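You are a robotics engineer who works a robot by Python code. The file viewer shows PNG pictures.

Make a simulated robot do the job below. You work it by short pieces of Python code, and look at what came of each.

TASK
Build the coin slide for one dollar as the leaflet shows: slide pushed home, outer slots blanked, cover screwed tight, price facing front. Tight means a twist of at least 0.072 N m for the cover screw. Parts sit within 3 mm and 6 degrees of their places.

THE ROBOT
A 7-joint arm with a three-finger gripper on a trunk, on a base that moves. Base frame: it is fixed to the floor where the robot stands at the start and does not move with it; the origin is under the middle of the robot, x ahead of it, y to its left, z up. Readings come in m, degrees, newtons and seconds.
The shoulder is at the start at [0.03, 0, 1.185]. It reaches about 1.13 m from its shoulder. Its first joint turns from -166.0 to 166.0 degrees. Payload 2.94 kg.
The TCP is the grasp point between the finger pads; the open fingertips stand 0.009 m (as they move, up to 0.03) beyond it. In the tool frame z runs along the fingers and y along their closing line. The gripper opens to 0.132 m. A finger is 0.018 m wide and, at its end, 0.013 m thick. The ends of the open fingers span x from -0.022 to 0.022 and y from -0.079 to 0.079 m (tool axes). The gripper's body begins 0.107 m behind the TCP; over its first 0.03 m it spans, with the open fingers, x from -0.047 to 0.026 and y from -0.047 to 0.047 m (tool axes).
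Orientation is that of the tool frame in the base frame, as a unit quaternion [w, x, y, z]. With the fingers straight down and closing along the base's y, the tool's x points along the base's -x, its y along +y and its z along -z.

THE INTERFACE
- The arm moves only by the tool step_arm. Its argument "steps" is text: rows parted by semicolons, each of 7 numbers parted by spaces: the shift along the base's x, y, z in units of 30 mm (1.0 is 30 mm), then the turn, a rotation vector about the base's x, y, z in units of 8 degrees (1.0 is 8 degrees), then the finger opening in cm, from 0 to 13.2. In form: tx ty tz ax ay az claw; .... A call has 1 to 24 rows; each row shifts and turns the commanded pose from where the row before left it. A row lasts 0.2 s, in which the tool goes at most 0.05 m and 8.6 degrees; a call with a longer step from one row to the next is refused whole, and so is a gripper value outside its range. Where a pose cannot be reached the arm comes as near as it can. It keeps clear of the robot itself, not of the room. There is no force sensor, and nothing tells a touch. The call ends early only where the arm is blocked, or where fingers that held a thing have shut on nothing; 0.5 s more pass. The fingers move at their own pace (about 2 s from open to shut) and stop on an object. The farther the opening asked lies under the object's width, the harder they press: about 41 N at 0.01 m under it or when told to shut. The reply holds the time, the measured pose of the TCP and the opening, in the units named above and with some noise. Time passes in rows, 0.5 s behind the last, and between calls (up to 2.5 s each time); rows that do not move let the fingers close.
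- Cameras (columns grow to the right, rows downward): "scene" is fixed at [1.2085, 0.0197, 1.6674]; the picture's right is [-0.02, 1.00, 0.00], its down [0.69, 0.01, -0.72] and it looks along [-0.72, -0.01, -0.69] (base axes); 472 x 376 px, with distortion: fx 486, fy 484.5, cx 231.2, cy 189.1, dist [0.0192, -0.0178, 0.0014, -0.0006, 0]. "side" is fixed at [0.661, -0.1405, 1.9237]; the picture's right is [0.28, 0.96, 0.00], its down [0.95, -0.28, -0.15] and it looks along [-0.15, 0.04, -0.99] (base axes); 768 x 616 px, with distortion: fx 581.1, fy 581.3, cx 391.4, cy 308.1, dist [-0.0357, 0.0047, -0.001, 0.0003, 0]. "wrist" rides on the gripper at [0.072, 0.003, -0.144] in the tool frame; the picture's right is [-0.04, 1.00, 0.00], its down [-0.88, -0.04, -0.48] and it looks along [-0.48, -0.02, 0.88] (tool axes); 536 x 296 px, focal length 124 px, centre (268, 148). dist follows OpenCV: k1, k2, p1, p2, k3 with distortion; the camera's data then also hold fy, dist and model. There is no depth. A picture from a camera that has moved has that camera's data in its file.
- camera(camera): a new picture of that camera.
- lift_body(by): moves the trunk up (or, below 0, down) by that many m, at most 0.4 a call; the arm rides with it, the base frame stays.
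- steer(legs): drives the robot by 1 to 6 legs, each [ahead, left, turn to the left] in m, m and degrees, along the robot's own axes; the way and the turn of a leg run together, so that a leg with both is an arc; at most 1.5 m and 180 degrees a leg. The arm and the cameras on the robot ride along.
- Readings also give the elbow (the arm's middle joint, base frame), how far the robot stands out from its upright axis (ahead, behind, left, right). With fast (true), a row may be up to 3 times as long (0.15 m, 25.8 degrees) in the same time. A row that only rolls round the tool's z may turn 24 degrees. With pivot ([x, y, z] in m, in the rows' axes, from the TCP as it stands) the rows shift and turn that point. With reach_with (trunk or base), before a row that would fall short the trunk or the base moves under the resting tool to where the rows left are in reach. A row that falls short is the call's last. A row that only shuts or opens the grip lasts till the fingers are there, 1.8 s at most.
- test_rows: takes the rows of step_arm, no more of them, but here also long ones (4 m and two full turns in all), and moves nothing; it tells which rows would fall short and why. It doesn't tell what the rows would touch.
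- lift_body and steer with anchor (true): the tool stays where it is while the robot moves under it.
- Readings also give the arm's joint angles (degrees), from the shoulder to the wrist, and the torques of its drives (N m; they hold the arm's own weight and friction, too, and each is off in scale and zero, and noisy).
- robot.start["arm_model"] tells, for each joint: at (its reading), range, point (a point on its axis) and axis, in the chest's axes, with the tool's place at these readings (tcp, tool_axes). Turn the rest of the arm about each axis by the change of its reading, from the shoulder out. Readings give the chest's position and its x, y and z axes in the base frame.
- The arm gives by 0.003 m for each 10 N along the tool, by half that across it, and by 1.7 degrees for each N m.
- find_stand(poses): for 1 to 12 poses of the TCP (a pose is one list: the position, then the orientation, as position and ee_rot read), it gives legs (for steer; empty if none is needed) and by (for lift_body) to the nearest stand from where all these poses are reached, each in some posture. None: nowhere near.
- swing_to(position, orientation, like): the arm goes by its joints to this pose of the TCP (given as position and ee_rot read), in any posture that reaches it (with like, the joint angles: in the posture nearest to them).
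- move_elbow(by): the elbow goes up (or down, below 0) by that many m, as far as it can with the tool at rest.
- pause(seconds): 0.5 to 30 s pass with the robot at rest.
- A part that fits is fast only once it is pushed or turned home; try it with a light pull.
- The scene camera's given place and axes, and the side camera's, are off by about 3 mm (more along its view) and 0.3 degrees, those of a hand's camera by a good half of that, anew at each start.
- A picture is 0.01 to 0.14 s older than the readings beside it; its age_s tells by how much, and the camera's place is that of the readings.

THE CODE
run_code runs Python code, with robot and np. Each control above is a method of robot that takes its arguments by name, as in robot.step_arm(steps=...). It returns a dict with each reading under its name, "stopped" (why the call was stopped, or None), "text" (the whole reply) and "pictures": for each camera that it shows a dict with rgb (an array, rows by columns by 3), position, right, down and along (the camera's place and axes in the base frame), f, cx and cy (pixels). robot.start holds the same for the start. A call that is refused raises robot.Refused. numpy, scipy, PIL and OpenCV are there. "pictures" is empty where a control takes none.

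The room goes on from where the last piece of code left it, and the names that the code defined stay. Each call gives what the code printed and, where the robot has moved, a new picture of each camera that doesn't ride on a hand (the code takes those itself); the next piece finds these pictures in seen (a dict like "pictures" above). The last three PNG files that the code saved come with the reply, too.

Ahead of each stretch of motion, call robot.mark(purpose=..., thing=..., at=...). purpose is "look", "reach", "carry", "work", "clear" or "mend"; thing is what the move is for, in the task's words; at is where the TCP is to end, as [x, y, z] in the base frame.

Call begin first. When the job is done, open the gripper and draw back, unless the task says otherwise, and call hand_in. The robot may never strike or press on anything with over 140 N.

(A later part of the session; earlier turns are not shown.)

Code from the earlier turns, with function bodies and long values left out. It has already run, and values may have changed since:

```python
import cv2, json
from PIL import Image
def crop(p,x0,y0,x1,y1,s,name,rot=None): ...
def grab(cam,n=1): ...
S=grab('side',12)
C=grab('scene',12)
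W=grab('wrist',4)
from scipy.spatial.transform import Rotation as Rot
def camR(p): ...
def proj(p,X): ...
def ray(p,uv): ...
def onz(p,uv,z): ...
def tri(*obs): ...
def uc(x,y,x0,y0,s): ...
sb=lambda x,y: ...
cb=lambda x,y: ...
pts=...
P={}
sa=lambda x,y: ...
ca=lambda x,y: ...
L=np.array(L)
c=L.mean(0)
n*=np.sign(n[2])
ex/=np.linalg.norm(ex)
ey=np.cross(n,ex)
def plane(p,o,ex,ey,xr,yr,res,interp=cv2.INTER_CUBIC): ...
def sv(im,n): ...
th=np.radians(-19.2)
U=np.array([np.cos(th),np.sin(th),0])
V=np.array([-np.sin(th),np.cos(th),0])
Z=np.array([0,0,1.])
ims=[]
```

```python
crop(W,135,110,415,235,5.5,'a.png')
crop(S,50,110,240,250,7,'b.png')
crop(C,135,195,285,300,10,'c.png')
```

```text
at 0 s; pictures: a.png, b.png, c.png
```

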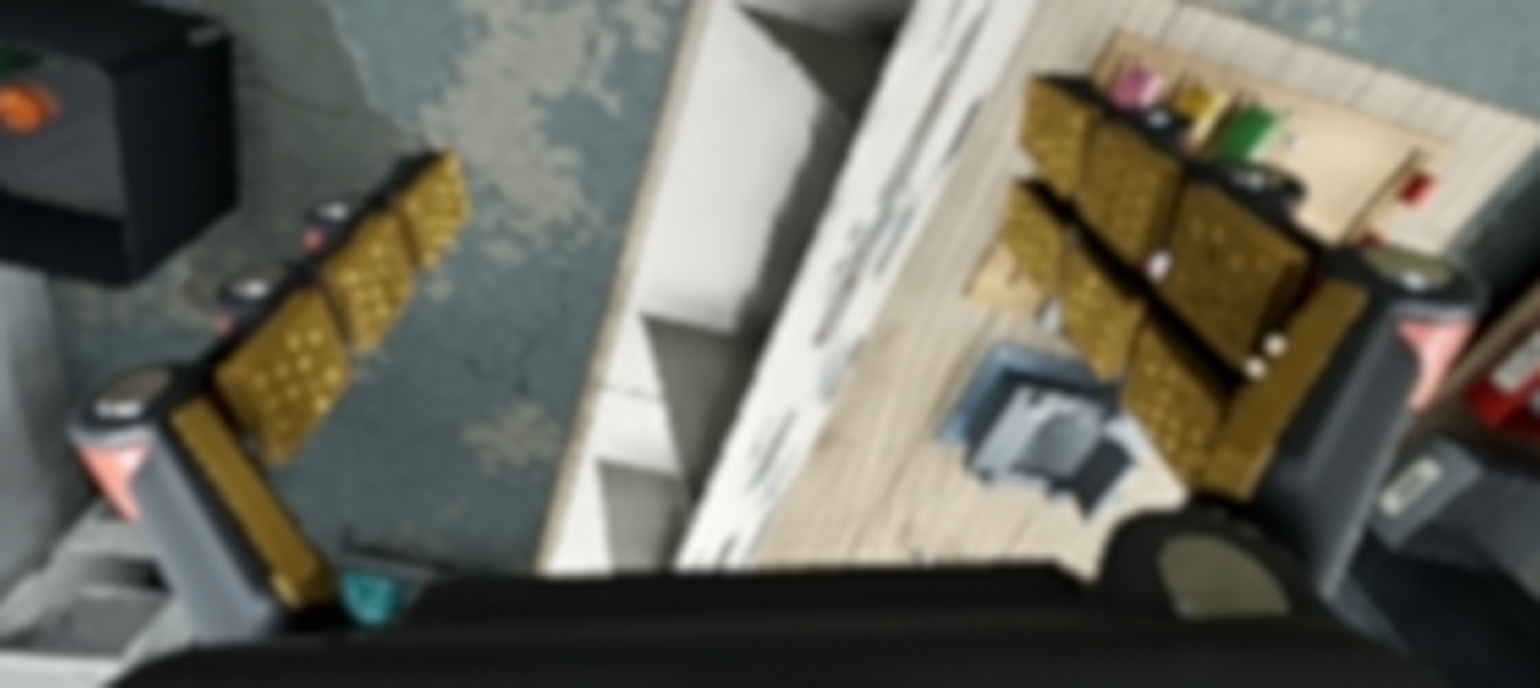

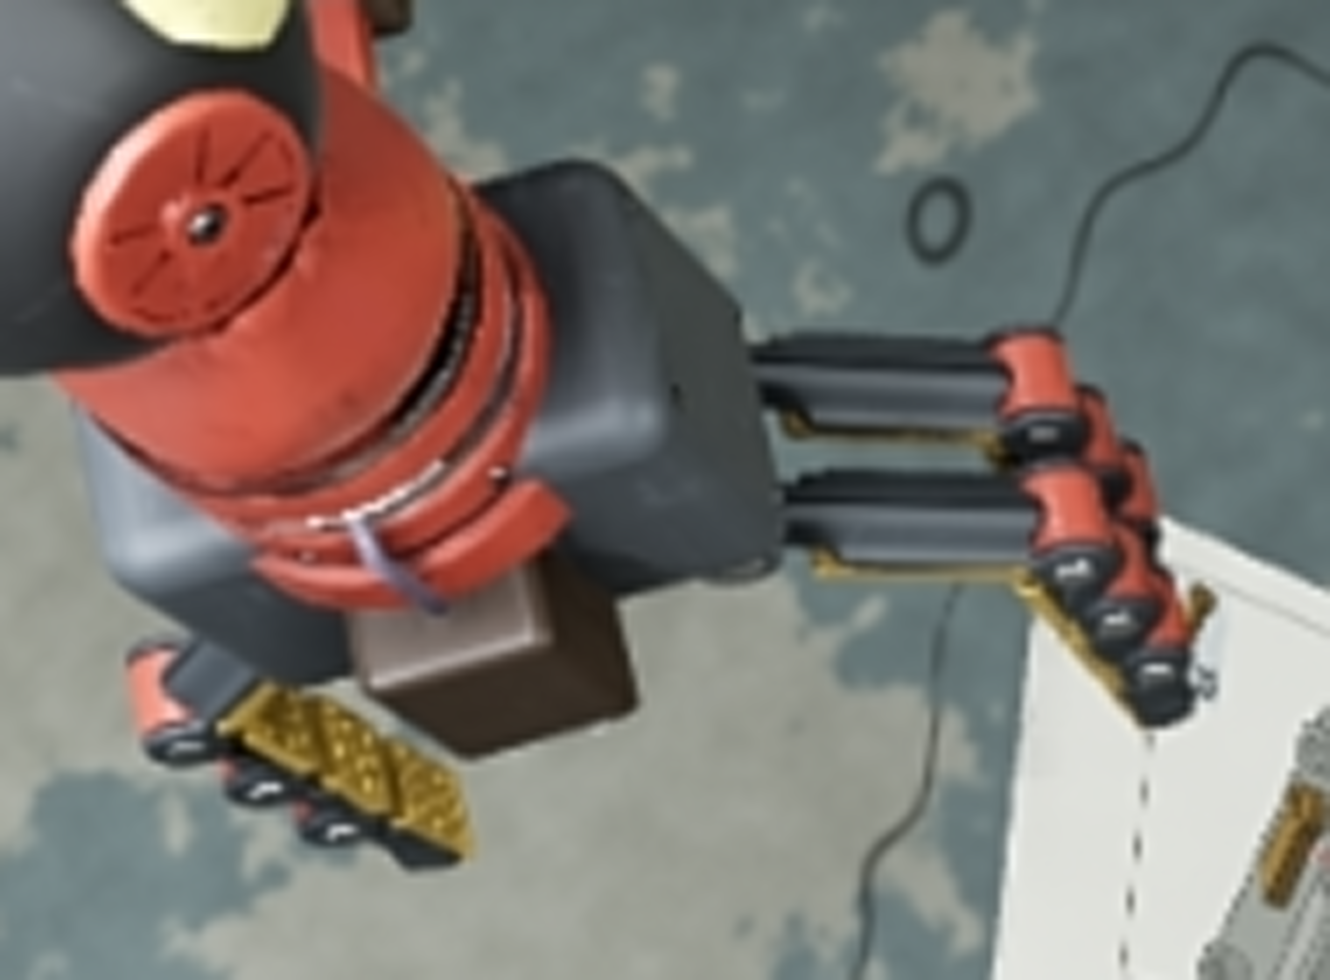

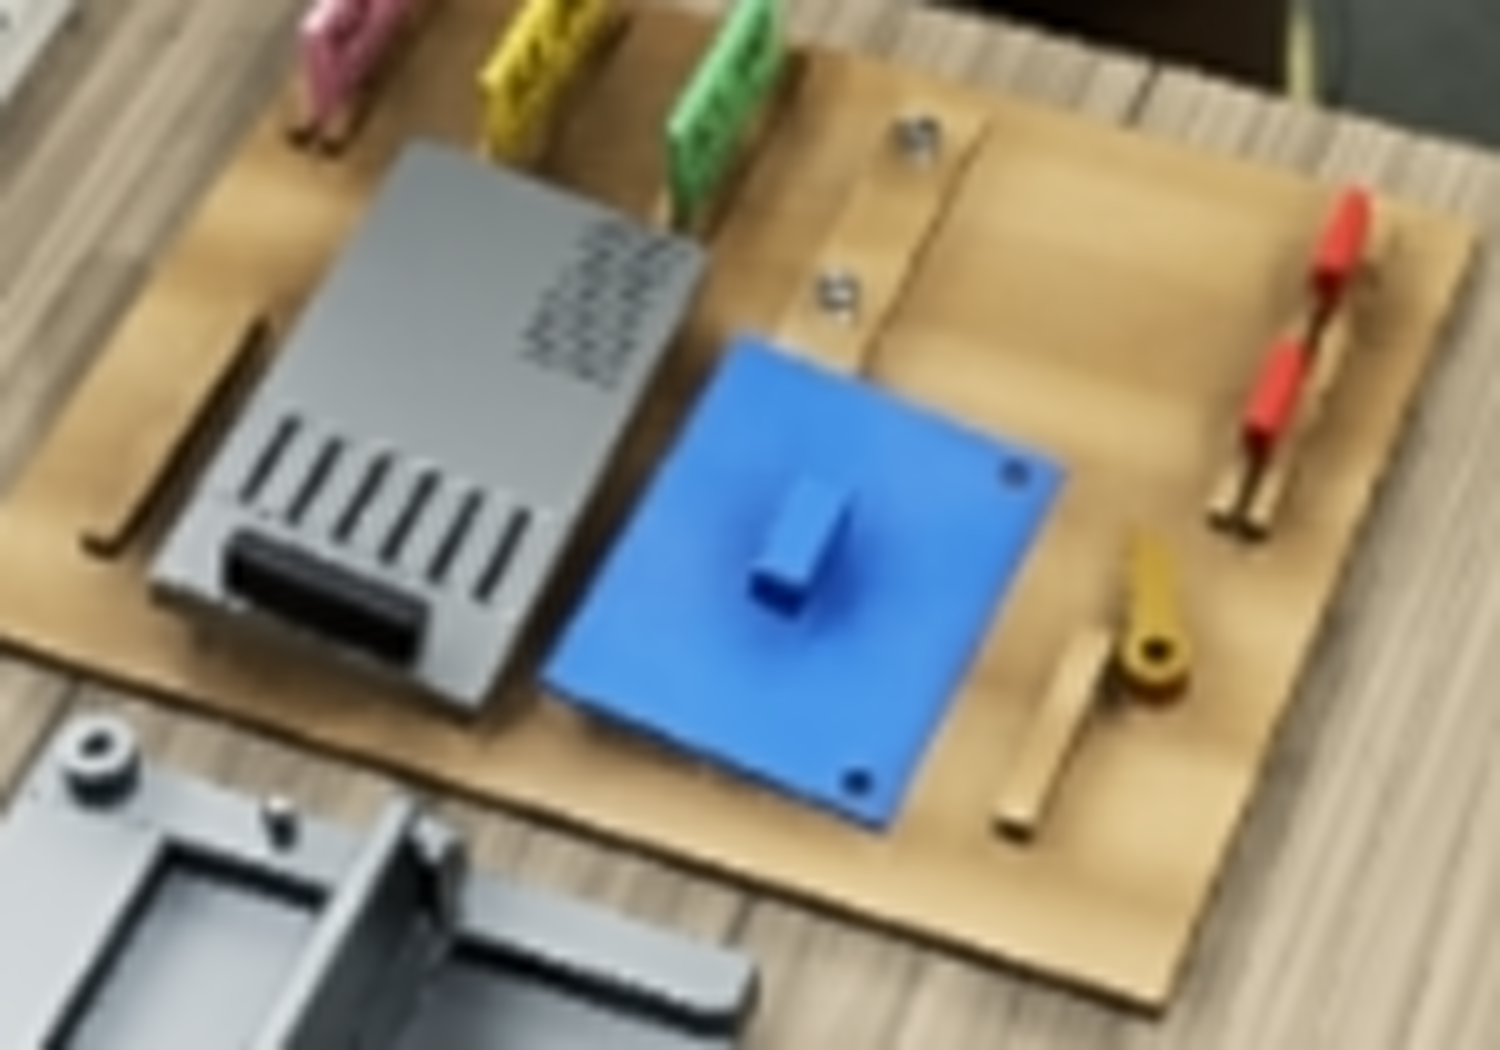

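```python
for i in range(4):
    r=robot.camera(camera='wrist');p=r['pictures']['wrist'];print(p['position'],p['right'],p['along'],p['age_s'])
print({k:v for k,v in r.items() if k!='pictures'}); print(repr(p['position'][0]))
from PIL import ImageDraw
T=np.array([U,V,Z])  # base->table
def tb(X): return np.asarray(X)@T.T*1000
def bt(x): return np.asarray(x,float)@T/1000
def ortho(p,ur,vr,z,res=0.2,grid=10):
    # picture: right = +v, down = +u (mm)
    im=plane(p,bt([0,0,z]),V,U,(vr[0]/1e3,vr[1]/1e3-1e-9),(ur[0]/1e3,ur[1]/1e3-1e-9),res/1e3)
    I=Image.fromarray(im);d=ImageDraw.Draw(I)
    if grid:
        for u in np.arange(np.ceil(ur[0]/grid)*grid,ur[1],grid):
            y=(u-ur[0])/res; d.text((1,y-5),'%d'%u,fill=(255,0,0))
            for v in np.arange(np.ceil(vr[0]/grid)*grid,vr[1],grid):
                x=(v-vr[0])/res; d.line([x-2,y,x+2,y],fill=(255,0,0));d.line([x,y-2,x,y+2],fill=(255,0,0))
        for v in np.arange(np.ceil(vr[0]/grid)*grid,vr[1],grid):
            d.text(((v-vr[0])/res-8,1),'%d'%v,fill=(255,0,0))
    return np.array(I)
for k in P: print(k,tb(P[k]).round(1))
sv(ortho(S,(640,780),(40,220),920,0.15),'a.png')
sv(ortho(S,(395,630),(-10,280),885,0.2),'b.png')
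print([m for m in dir(robot) if not m.startswith('_')])
```

```text
[ 0.256  -0.374   1.3063] [ 0.0426  0.9991 -0.    ] [ 0.4745 -0.0203 -0.8801] 0.103
[ 0.256  -0.374   1.3063] [ 0.0426  0.9991 -0.    ] [ 0.4745 -0.0203 -0.8801] 0.103
[ 0.256  -0.374   1.3063] [ 0.0426  0.9991 -0.    ] [ 0.4745 -0.0203 -0.8801] 0.103
[ 0.256  -0.374   1.3063] [ 0.0426  0.9991 -0.    ] [ 0.4745 -0.0203 -0.8801] 0.103
{'stopped': None, 'text': 'taken', 'taken': ''}
np.float64(0.256)
boss1 [668.   71.1 920.9]
boss2 [754.2  71.1 920.8]
pin [668.1 109.3 920.2]
screw1 [430.6 145.9 885.3]
screw2 [479.9 146.2 883.2]
ch1 [510.  198.5 878.3]
ch2 [596.1 196.5 878.3]
pawl [547.8 242.5 882.5]
tray1 [619.4   1.  871.3]
tray2 [620.  268.4 871.7]
tray3 [403.2 268.8 875. ]
sl1 [611.6  50.  896.4]
sl2 [610.1 120.9 887.4]
sl3 [481.6  47.8 896.4]
bolt [763.3  52.9 871.8]
cv1 [601.5 130.7 888.5]
cv2 [603. 205. 876.]
cv3 [503.4 207.7 877.2]
cv4 [501.4 131.7 885.6]
hf1 [662.9 202.8 912.9]
hf2 [760.8 203.3 908.4]
pinktop [415.5  17.2 908.8]
yt [414.7  60.8 907.9]
gt [415.4 104.8 908.8]
red1 [423.5 246.  896.7]
['Refused', 'start']
at 0 s; pictures: a.png, b.png
```

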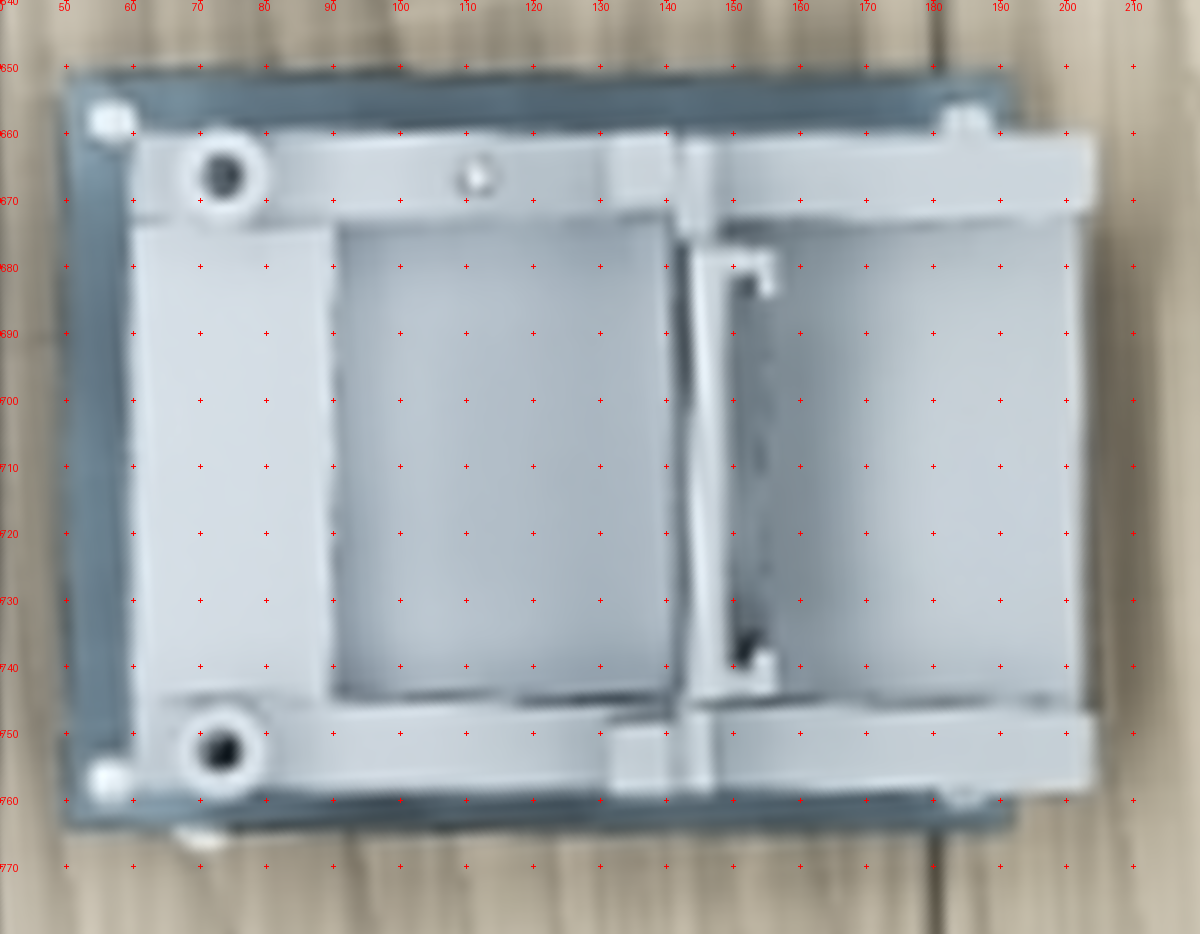

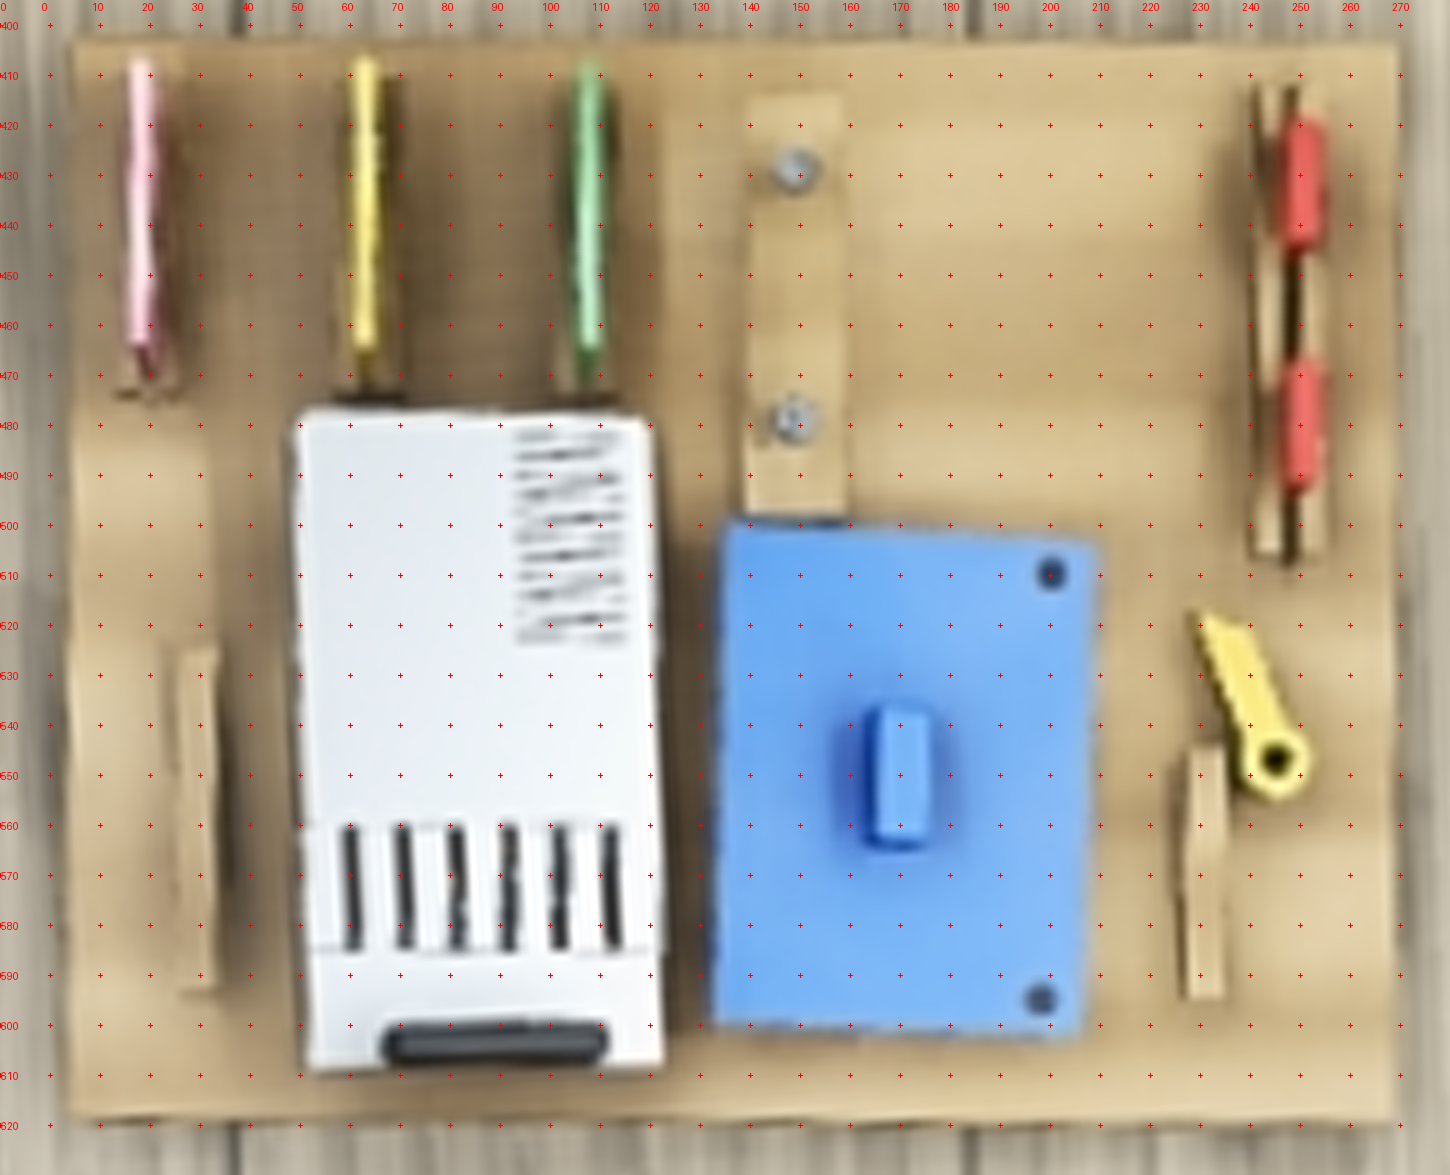

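```python
print(tb(tri((S,(219,185)),(C,(83,71)))[0]))
def q2R(q): return Rot.from_quat([q[1],q[2],q[3],q[0]]).as_matrix()
def R2q(R):
    q=Rot.from_matrix(R).as_quat(); return [q[3],q[0],q[1],q[2]]
def rv(*v): return Rot.from_rotvec(np.radians(np.array(v,float).ravel())).as_matrix()
def lg(R): return np.degrees(Rot.from_matrix(R).as_rotvec())
R0=np.diag([-1.,1,-1])
def Ry(psi): return rv(0,0,psi)@R0      # tool axes (columns) in the table frame
class St: pass
st=St(); st.r=robot.start
st.p=tb(robot.start['position']); st.R=T@q2R(robot.start['ee_rot']); st.o=132.
LOG=[]
def meas(r=None):
    r=r or st.r; return tb(r['position']),T@q2R(r['ee_rot'])
def plan(wps,vmax=42,wmax=8,blend=True):
    # wps: (pos mm, R, opening mm[, mm per row]); returns list of poses, one per row
    seq=[];p,R,o=st.p,st.R,st.o
    ts=[0];K=[(p,R,o)]
    for w in wps:
        p1=p if w[0] is None else np.array(w[0],float);R1=R if w[1] is None else w[1];o1=o if w[2] is None else w[2]
        v=w[3] if len(w)>3 else vmax
        d=max(np.linalg.norm(p1-p)/v,np.linalg.norm(lg(R1@R.T))/wmax,1e-3)
        ts.append(ts[-1]+d);K.append((p1,R1,o1));p,R,o=p1,R1,o1
    def at(t):
        t=min(max(t,0),ts[-1]);i=min(max(np.searchsorted(ts,t-1e-9)-1,0),len(K)-2);a=(t-ts[i])/(ts[i+1]-ts[i])
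        return K[i][0]*(1-a)+K[i+1][0]*a, rv(lg(K[i+1][1]@K[i][1].T)*a)@K[i][1], K[i+1][2]
    if blend:
        n=max(1,int(np.ceil(ts[-1]-1e-6)));return [at(ts[-1]*(i+1)/n) for i in range(n)]
    for i in range(len(wps)):
        n=max(1,int(np.ceil(ts[i+1]-ts[i]-1e-6)));seq+=[at(ts[i]+(ts[i+1]-ts[i])*(j+1)/n) for j in range(n)]
    return seq
def rows(seq,p=None,R=None):
    p=st.p if p is None else p;R=st.R if R is None else R;out=[]
    for p1,R1,o in seq:
        d=bt(p1-p)/0.03;a=lg(R1@R.T)@T/8
        out.append(' '.join('%.5f'%x for x in [*d,*a,o/10]));p,R=p1,R1
    return '; '.join(out)
def rep():
    r=st.r;p,R=meas()
    print('t',r['t'],'cmd',st.p.round(2),'meas-cmd',(p-st.p).round(2),'rot',lg(R@st.R.T).round(2),'w %.1f'%(r['gripper_width']*1e3),'stop',r['stopped'],'tq',r['joint torques'])
def run(seq,quiet=False):
    for i in range(0,len(seq),24):
        s=seq[i:i+24];r=robot.step_arm(steps=rows(s));st.r=r;st.p,st.R,st.o=s[-1]
        LOG.append((st.p.copy(),st.R.copy(),st.o,{k:v for k,v in r.items() if k!='pictures'}))
        if r['stopped']: print(r['text']);rep();raise RuntimeError('stopped')
    if not quiet: rep()
    return r
def go(*wps,quiet=False,**k): return run(plan(wps,**k),quiet)
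def mark(purpose,thing,p): robot.mark(purpose=purpose,thing=thing,at=[float(x) for x in bt(p)])
VW={}
def snap(name,n=6):
    w=grab('wrist',n);w['mp'],w['mR']=meas();w['cp'],w['cR']=st.p.copy(),st.R.copy();w['w']=st.r['gripper_width']*1e3;w['r']={k:v for k,v in st.r.items() if k!='pictures'};VW[name]=w;return w
snap('start')
print(st.p,lg(st.R@R0.T))
seq=plan([((470,-170,1190),Ry(2),132),((560,10,1110),Ry(-45),40),((604,87,985),Ry(-90),40)])
print(len(seq));print(robot.test_rows(steps=rows(seq))['text'])
```

```text
[ 389.7158 -181.6305 1141.2412]
[ 432.3503 -248.4332 1161.3   ] [ 0.0751  0.2462 19.0854]
14
every row is in reach
at 0 s; pictures: scene, side
```

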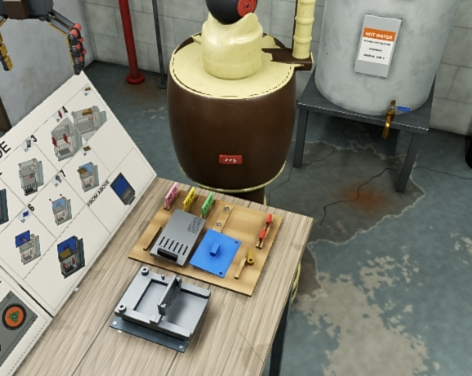

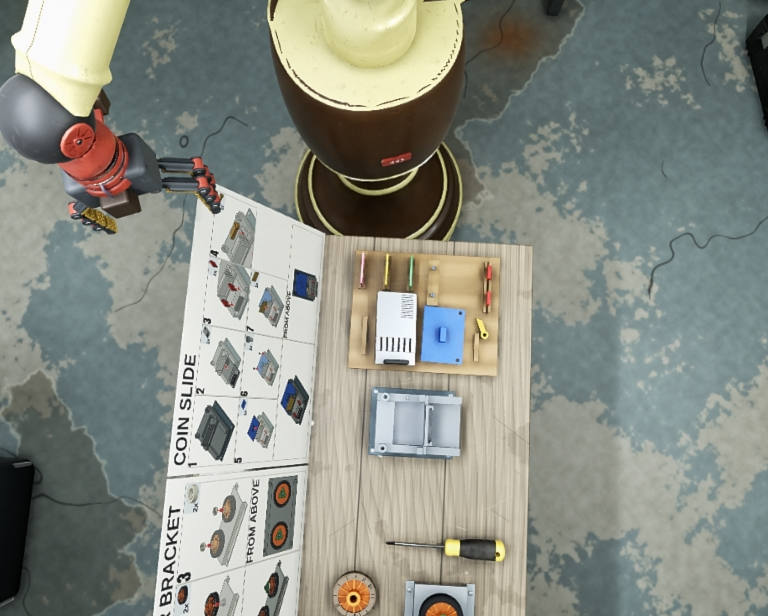

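```python
mark('reach','slide',(604,90,985))
go(((450,-205,1196),Ry(12),132),((495,-90,1196),Ry(-12),70),((575,50,1060),Ry(-55),70))
w=snap('a1');S1=grab('side',6);C1=grab('scene',6)
go(((604,92,985),Ry(-90),30))
w2=snap('a2');S2=grab('side',6);C2=grab('scene',6)
print(st.r['text'])
crop(w,0,0,536,296,3,'a.png');crop(w2,0,0,536,296,3,'b.png')
```

```text
t 2.6 cmd [ 575.   50. 1060.] meas-cmd [-2.51  1.86  3.  ] rot [-0.33  0.11  0.3 ] w 70.0 stop None tq [-0.14, -20.73, -20.18, -12.12, -0.21, -0.68, -0.3]
t 4.1 cmd [604.  92. 985.] meas-cmd [-0.21  3.48 -0.5 ] rot [-0.33  0.52 -0.18] w 29.9 stop None tq [-0.01, -24.39, -20.79, -10.08, -0.2, -0.52, -0.39]
t: 4.1
position: [0.6016, -0.1084, 0.9845]
ee_rot: [-0.002, 0.816, 0.578, -0.005]
gripper_width: 0.0299
joint angles: [10.7, 20.3, 23.3, 92.9, -0.5, 43.6, 98.9]
joint torques: [-0.01, -24.39, -20.79, -10.08, -0.2, -0.52, -0.39]
elbow: [0.2875, -0.0465, 1.5272]
joints allow a turn about the tool's z of: [70.0, -270.0]
trunk travel left (down, up): [-0.249, 0.291]
robot x, y, heading: [-0.0004, 0.0007, 0.0]
stands out: [0.662, 0.27, 0.273, 0.27]
chest position: [0.0066, -0.0009, 1.1845]
chest axes: [[1.0, -0.0001, -0.0055], [0.0, 1.0, -0.0002], [0.0055, 0.0002, 1.0]]
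at 4 s; pictures: scene, side, a.png, b.png
```

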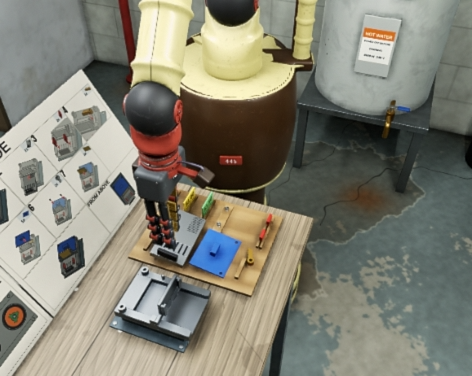

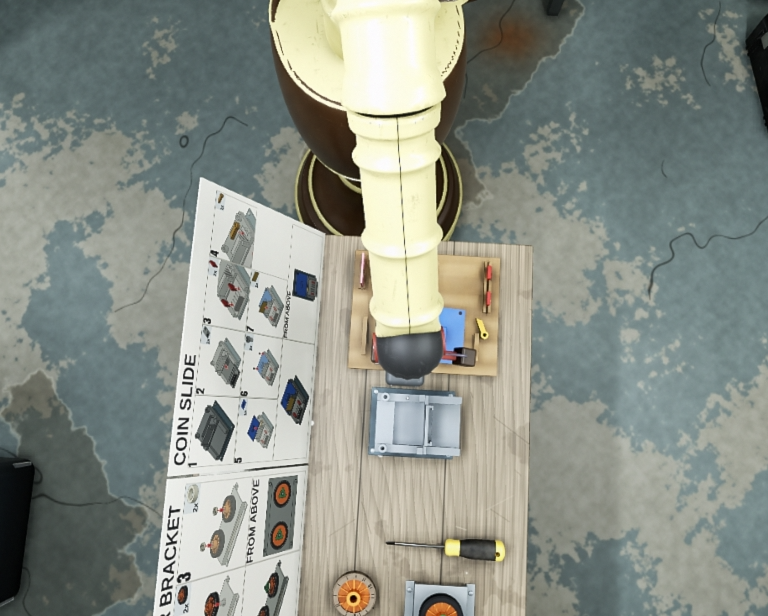

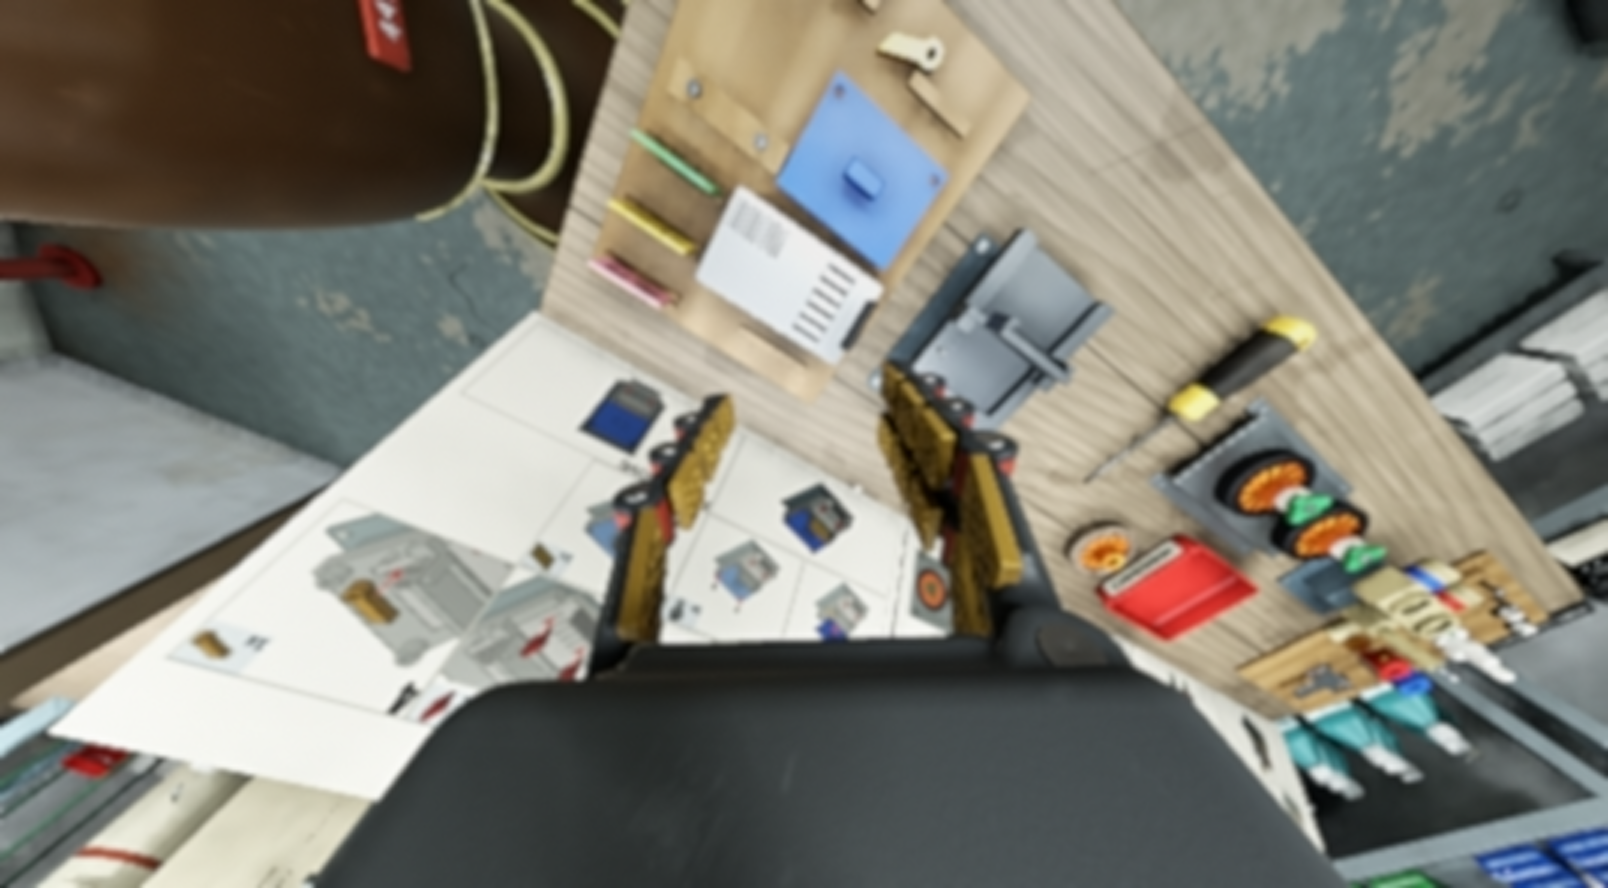

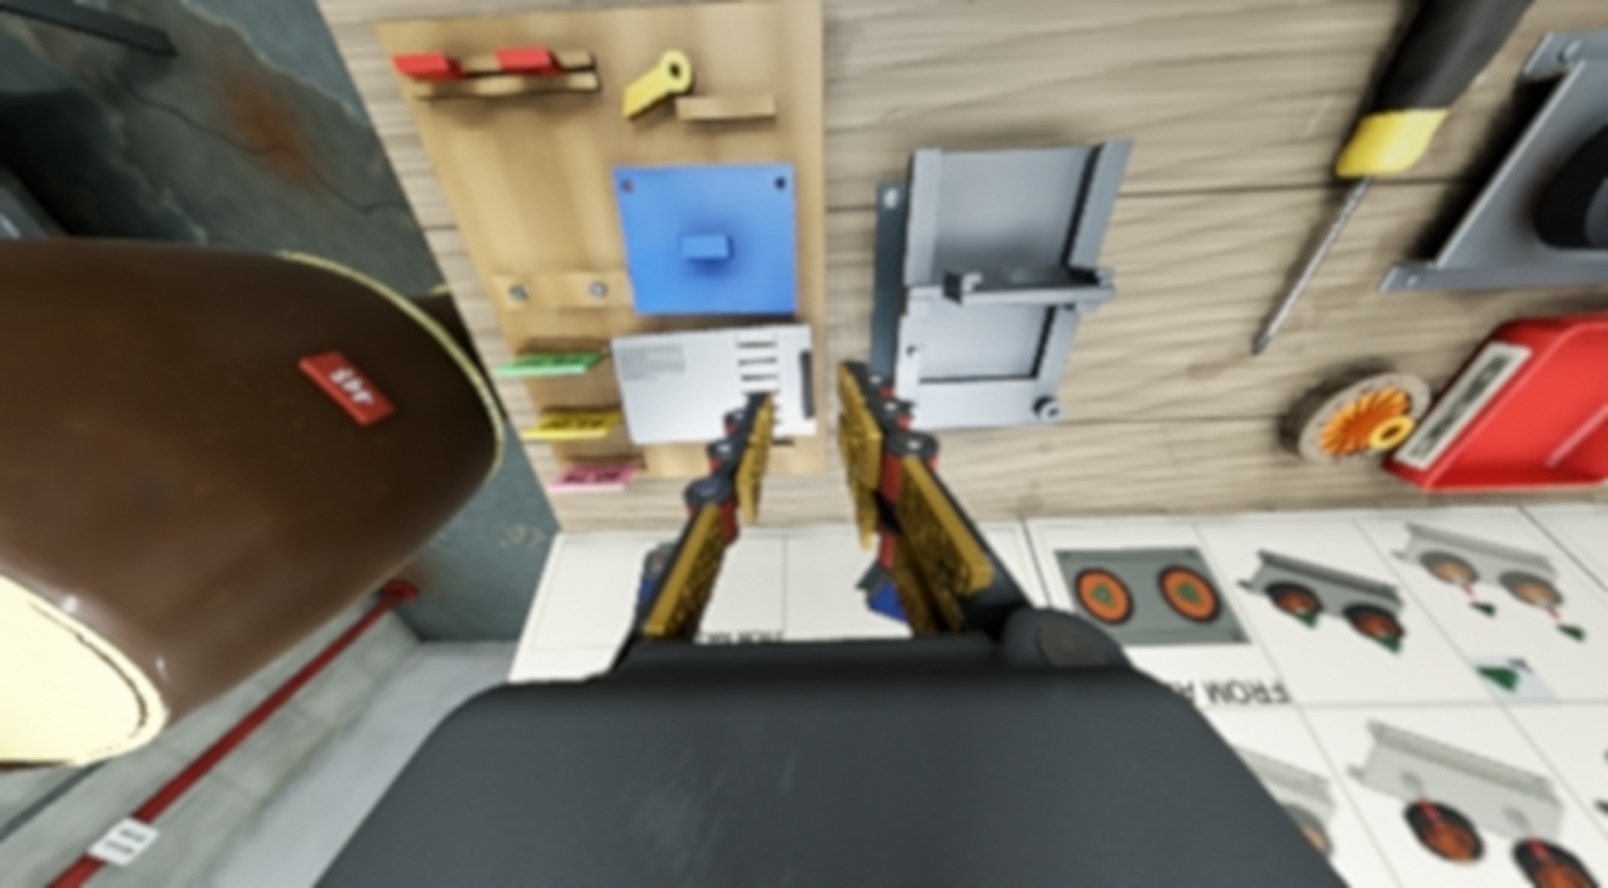

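```python
for k,w in VW.items():
    Rc=camR(w)@T.T; print(k,w['mR'].T@(tb(w['position'])-w['mp']),(Rc@w['mR']).ravel())
w=VW['start'];TC=w['mR'].T@(tb(w['position'])-w['mp']);RC=Rot.from_matrix(camR(w)@T.T@w['mR']).as_matrix()
def toolpose(w):
    R=Rot.from_matrix((camR(w)@T.T).T@RC).as_matrix(); return tb(w['position'])-R@TC,R
w=snap('a3');p,R=toolpose(w);print(p-st.p,lg(R@st.R.T),w['age_s'])
print(np.abs(w['rgb']-VW['a2']['rgb']).mean())
crop(w,280,35,390,150,10,'a.png');crop(w,120,5,290,170,7,'b.png')
C3=grab('scene',8);crop(C3,125,195,225,275,12,'c.png')
```

```text
start [  71.1852    2.9479 -144.7107] [-0.0406  0.9992  0.0018 -0.8774 -0.0348 -0.4786 -0.4781 -0.0211  0.8782]
a1 [  72.2577    5.0201 -142.7873] [-0.0425  0.9991  0.001  -0.8791 -0.0369 -0.4752 -0.4748 -0.0211  0.8798]
a2 [  73.3208    2.503  -144.5598] [-0.0429  0.9991  0.     -0.8784 -0.0377 -0.4764 -0.4759 -0.0205  0.8792]
[-0.5361  5.9538 -0.8331] [-0.2018  0.4069 -0.3095] 0.097
4.45818
at 4 s; pictures: a.png, b.png, c.png
```

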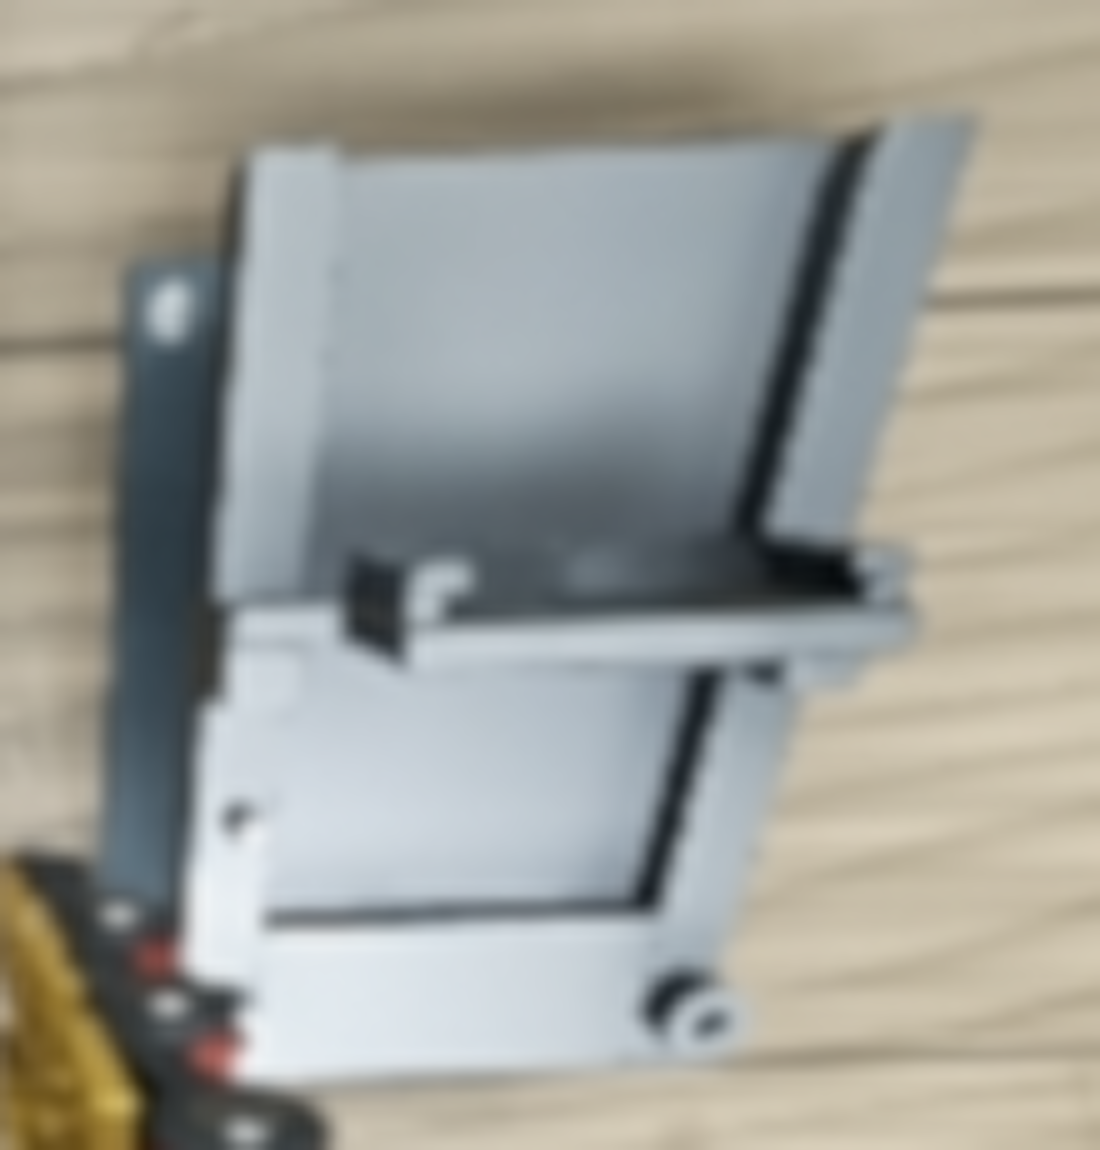

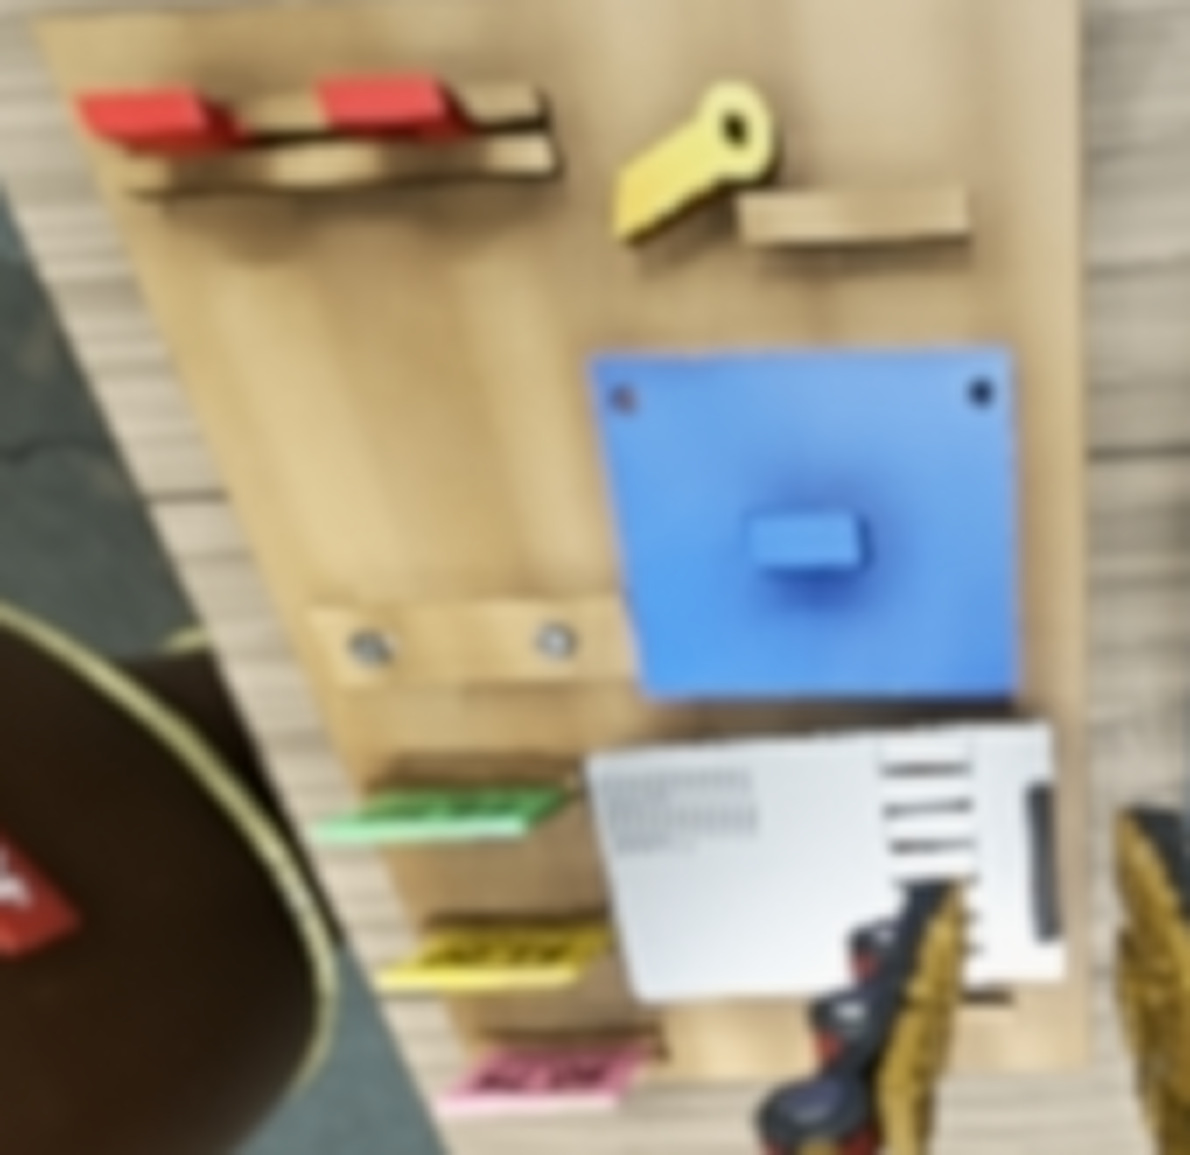

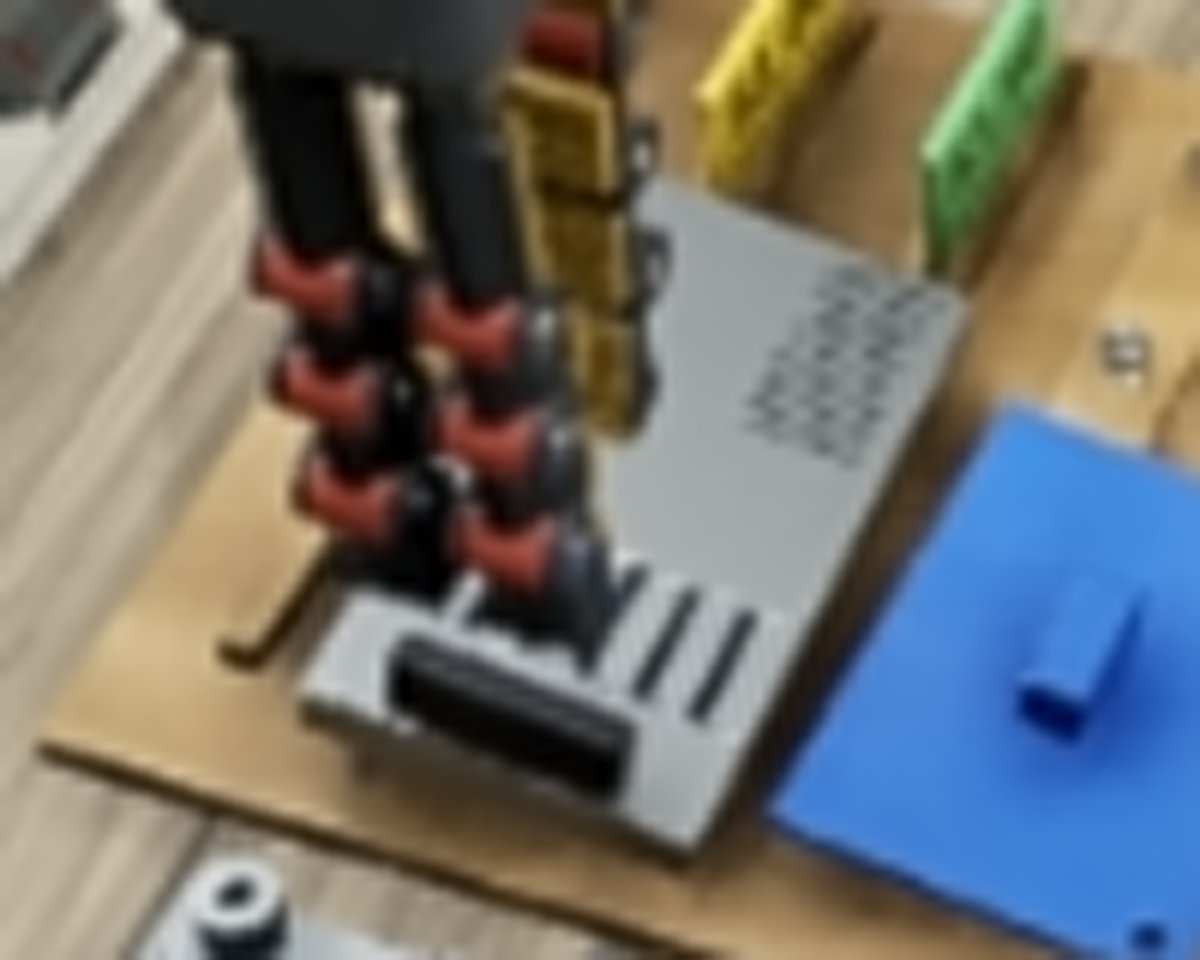

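```python
def gray(p): return np.asarray(p['rgb'] if isinstance(p,dict) else p,np.float32).mean(2).astype(np.float32)
def shift(a,b,box):
    x0,y0,x1,y1=box;A=gray(a)[y0:y1,x0:x1].copy();B=gray(b)
    M=np.array([[1,0,x0],[0,1,y0]],np.float32)
    cc,M=cv2.findTransformECC(A,B,M,cv2.MOTION_TRANSLATION,(3,100,1e-6),None,1)
    return np.array([M[0,2]-x0,M[1,2]-y0,cc])
print(tb(VW['a2']['position']),tb(VW['a3']['position']),shift(VW['a2'],VW['a3'],(200,40,380,115)))
for i in range(5):
    st.r=robot.pause(seconds=0.5);rep();w=snap('p%d'%i,2);print('   ',tb(w['position']),w['along'],shift(VW['a3'],w,(200,40,380,115)),st.r['joint angles'],st.r['chest position'],st.r['chest axes'][2])
```

```text
[ 607.8242  169.6285 1128.6   ] [ 607.8242  169.6285 1128.6   ] [-0.0001  0.0003  0.9999]
t 4.6 cmd [604.  92. 985.] meas-cmd [-1.32  1.18 -0.5 ] rot [-0.37  0.27  0.08] w 29.9 stop None tq [-0.29, -24.32, -21.78, -10.21, -0.19, -0.57, -0.31]
    [ 607.5992  167.5382 1127.9   ] [-0.1809 -0.4448 -0.8771] [-0.5366 -0.4148  0.9915] [10.8, 20.5, 23.3, 92.7, -0.4, 43.6, 98.6] [0.0061, -0.001, 1.1845] [0.0051, 0.0001, 1.0]
t 5.1 cmd [604.  92. 985.] meas-cmd [-1.54  1.21  0.  ] rot [-0.37  0.27  0.08] w 29.9 stop None tq [-0.59, -24.28, -22.11, -10.42, -0.28, -0.52, -0.35]
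    [ 607.3158  167.4395 1128.4   ] [-0.1806 -0.4449 -0.8771] [-0.4409 -0.4228  0.9918] [10.8, 20.4, 23.3, 92.8, -0.4, 43.6, 98.6] [0.0056, 0.0007, 1.1843] [0.005, 0.0001, 1.0]
t 5.6 cmd [604.  92. 985.] meas-cmd [-0.8   2.42 -1.8 ] rot [-0.37  0.27  0.08] w 29.9 stop None tq [-1.16, -24.8, -21.22, -10.96, -0.21, -0.56, -0.42]
    [ 606.7323  168.507  1129.3   ] [-0.1803 -0.4451 -0.8771] [-0.5724 -0.404   0.991 ] [10.8, 20.4, 23.3, 92.8, -0.4, 43.6, 98.6] [0.0056, 0.0007, 1.1843] [0.0049, 0.0001, 1.0]
t 6.1 cmd [604.  92. 985.] meas-cmd [-0.9   2.39 -1.8 ] rot [-0.37  0.27  0.08] w 29.9 stop None tq [-0.77, -24.88, -21.39, -10.47, -0.22, -0.57, -0.46]
    [ 606.7323  168.507  1129.3   ] [-0.1803 -0.4451 -0.8771] [-0.5582 -0.3956  0.9911] [10.8, 20.4, 23.3, 92.8, -0.4, 43.6, 98.6] [0.0055, 0.0007, 1.1843] [0.0049, 0.0001, 1.0]
t 6.6 cmd [604.  92. 985.] meas-cmd [-0.9   2.39 -1.8 ] rot [-0.37  0.27  0.08] w 29.9 stop None tq [-0.12, -24.2, -21.12, -10.37, -0.27, -0.59, -0.37]
    [ 606.7323  168.507  1129.3   ] [-0.1803 -0.4451 -0.8771] [-0.5463 -0.405   0.9911] [10.8, 20.4, 23.3, 92.8, -0.4, 43.6, 98.6] [0.0055, 0.0007, 1.1843] [0.0049, 0.0001, 1.0]
at 7 s; pictures: scene, side
```

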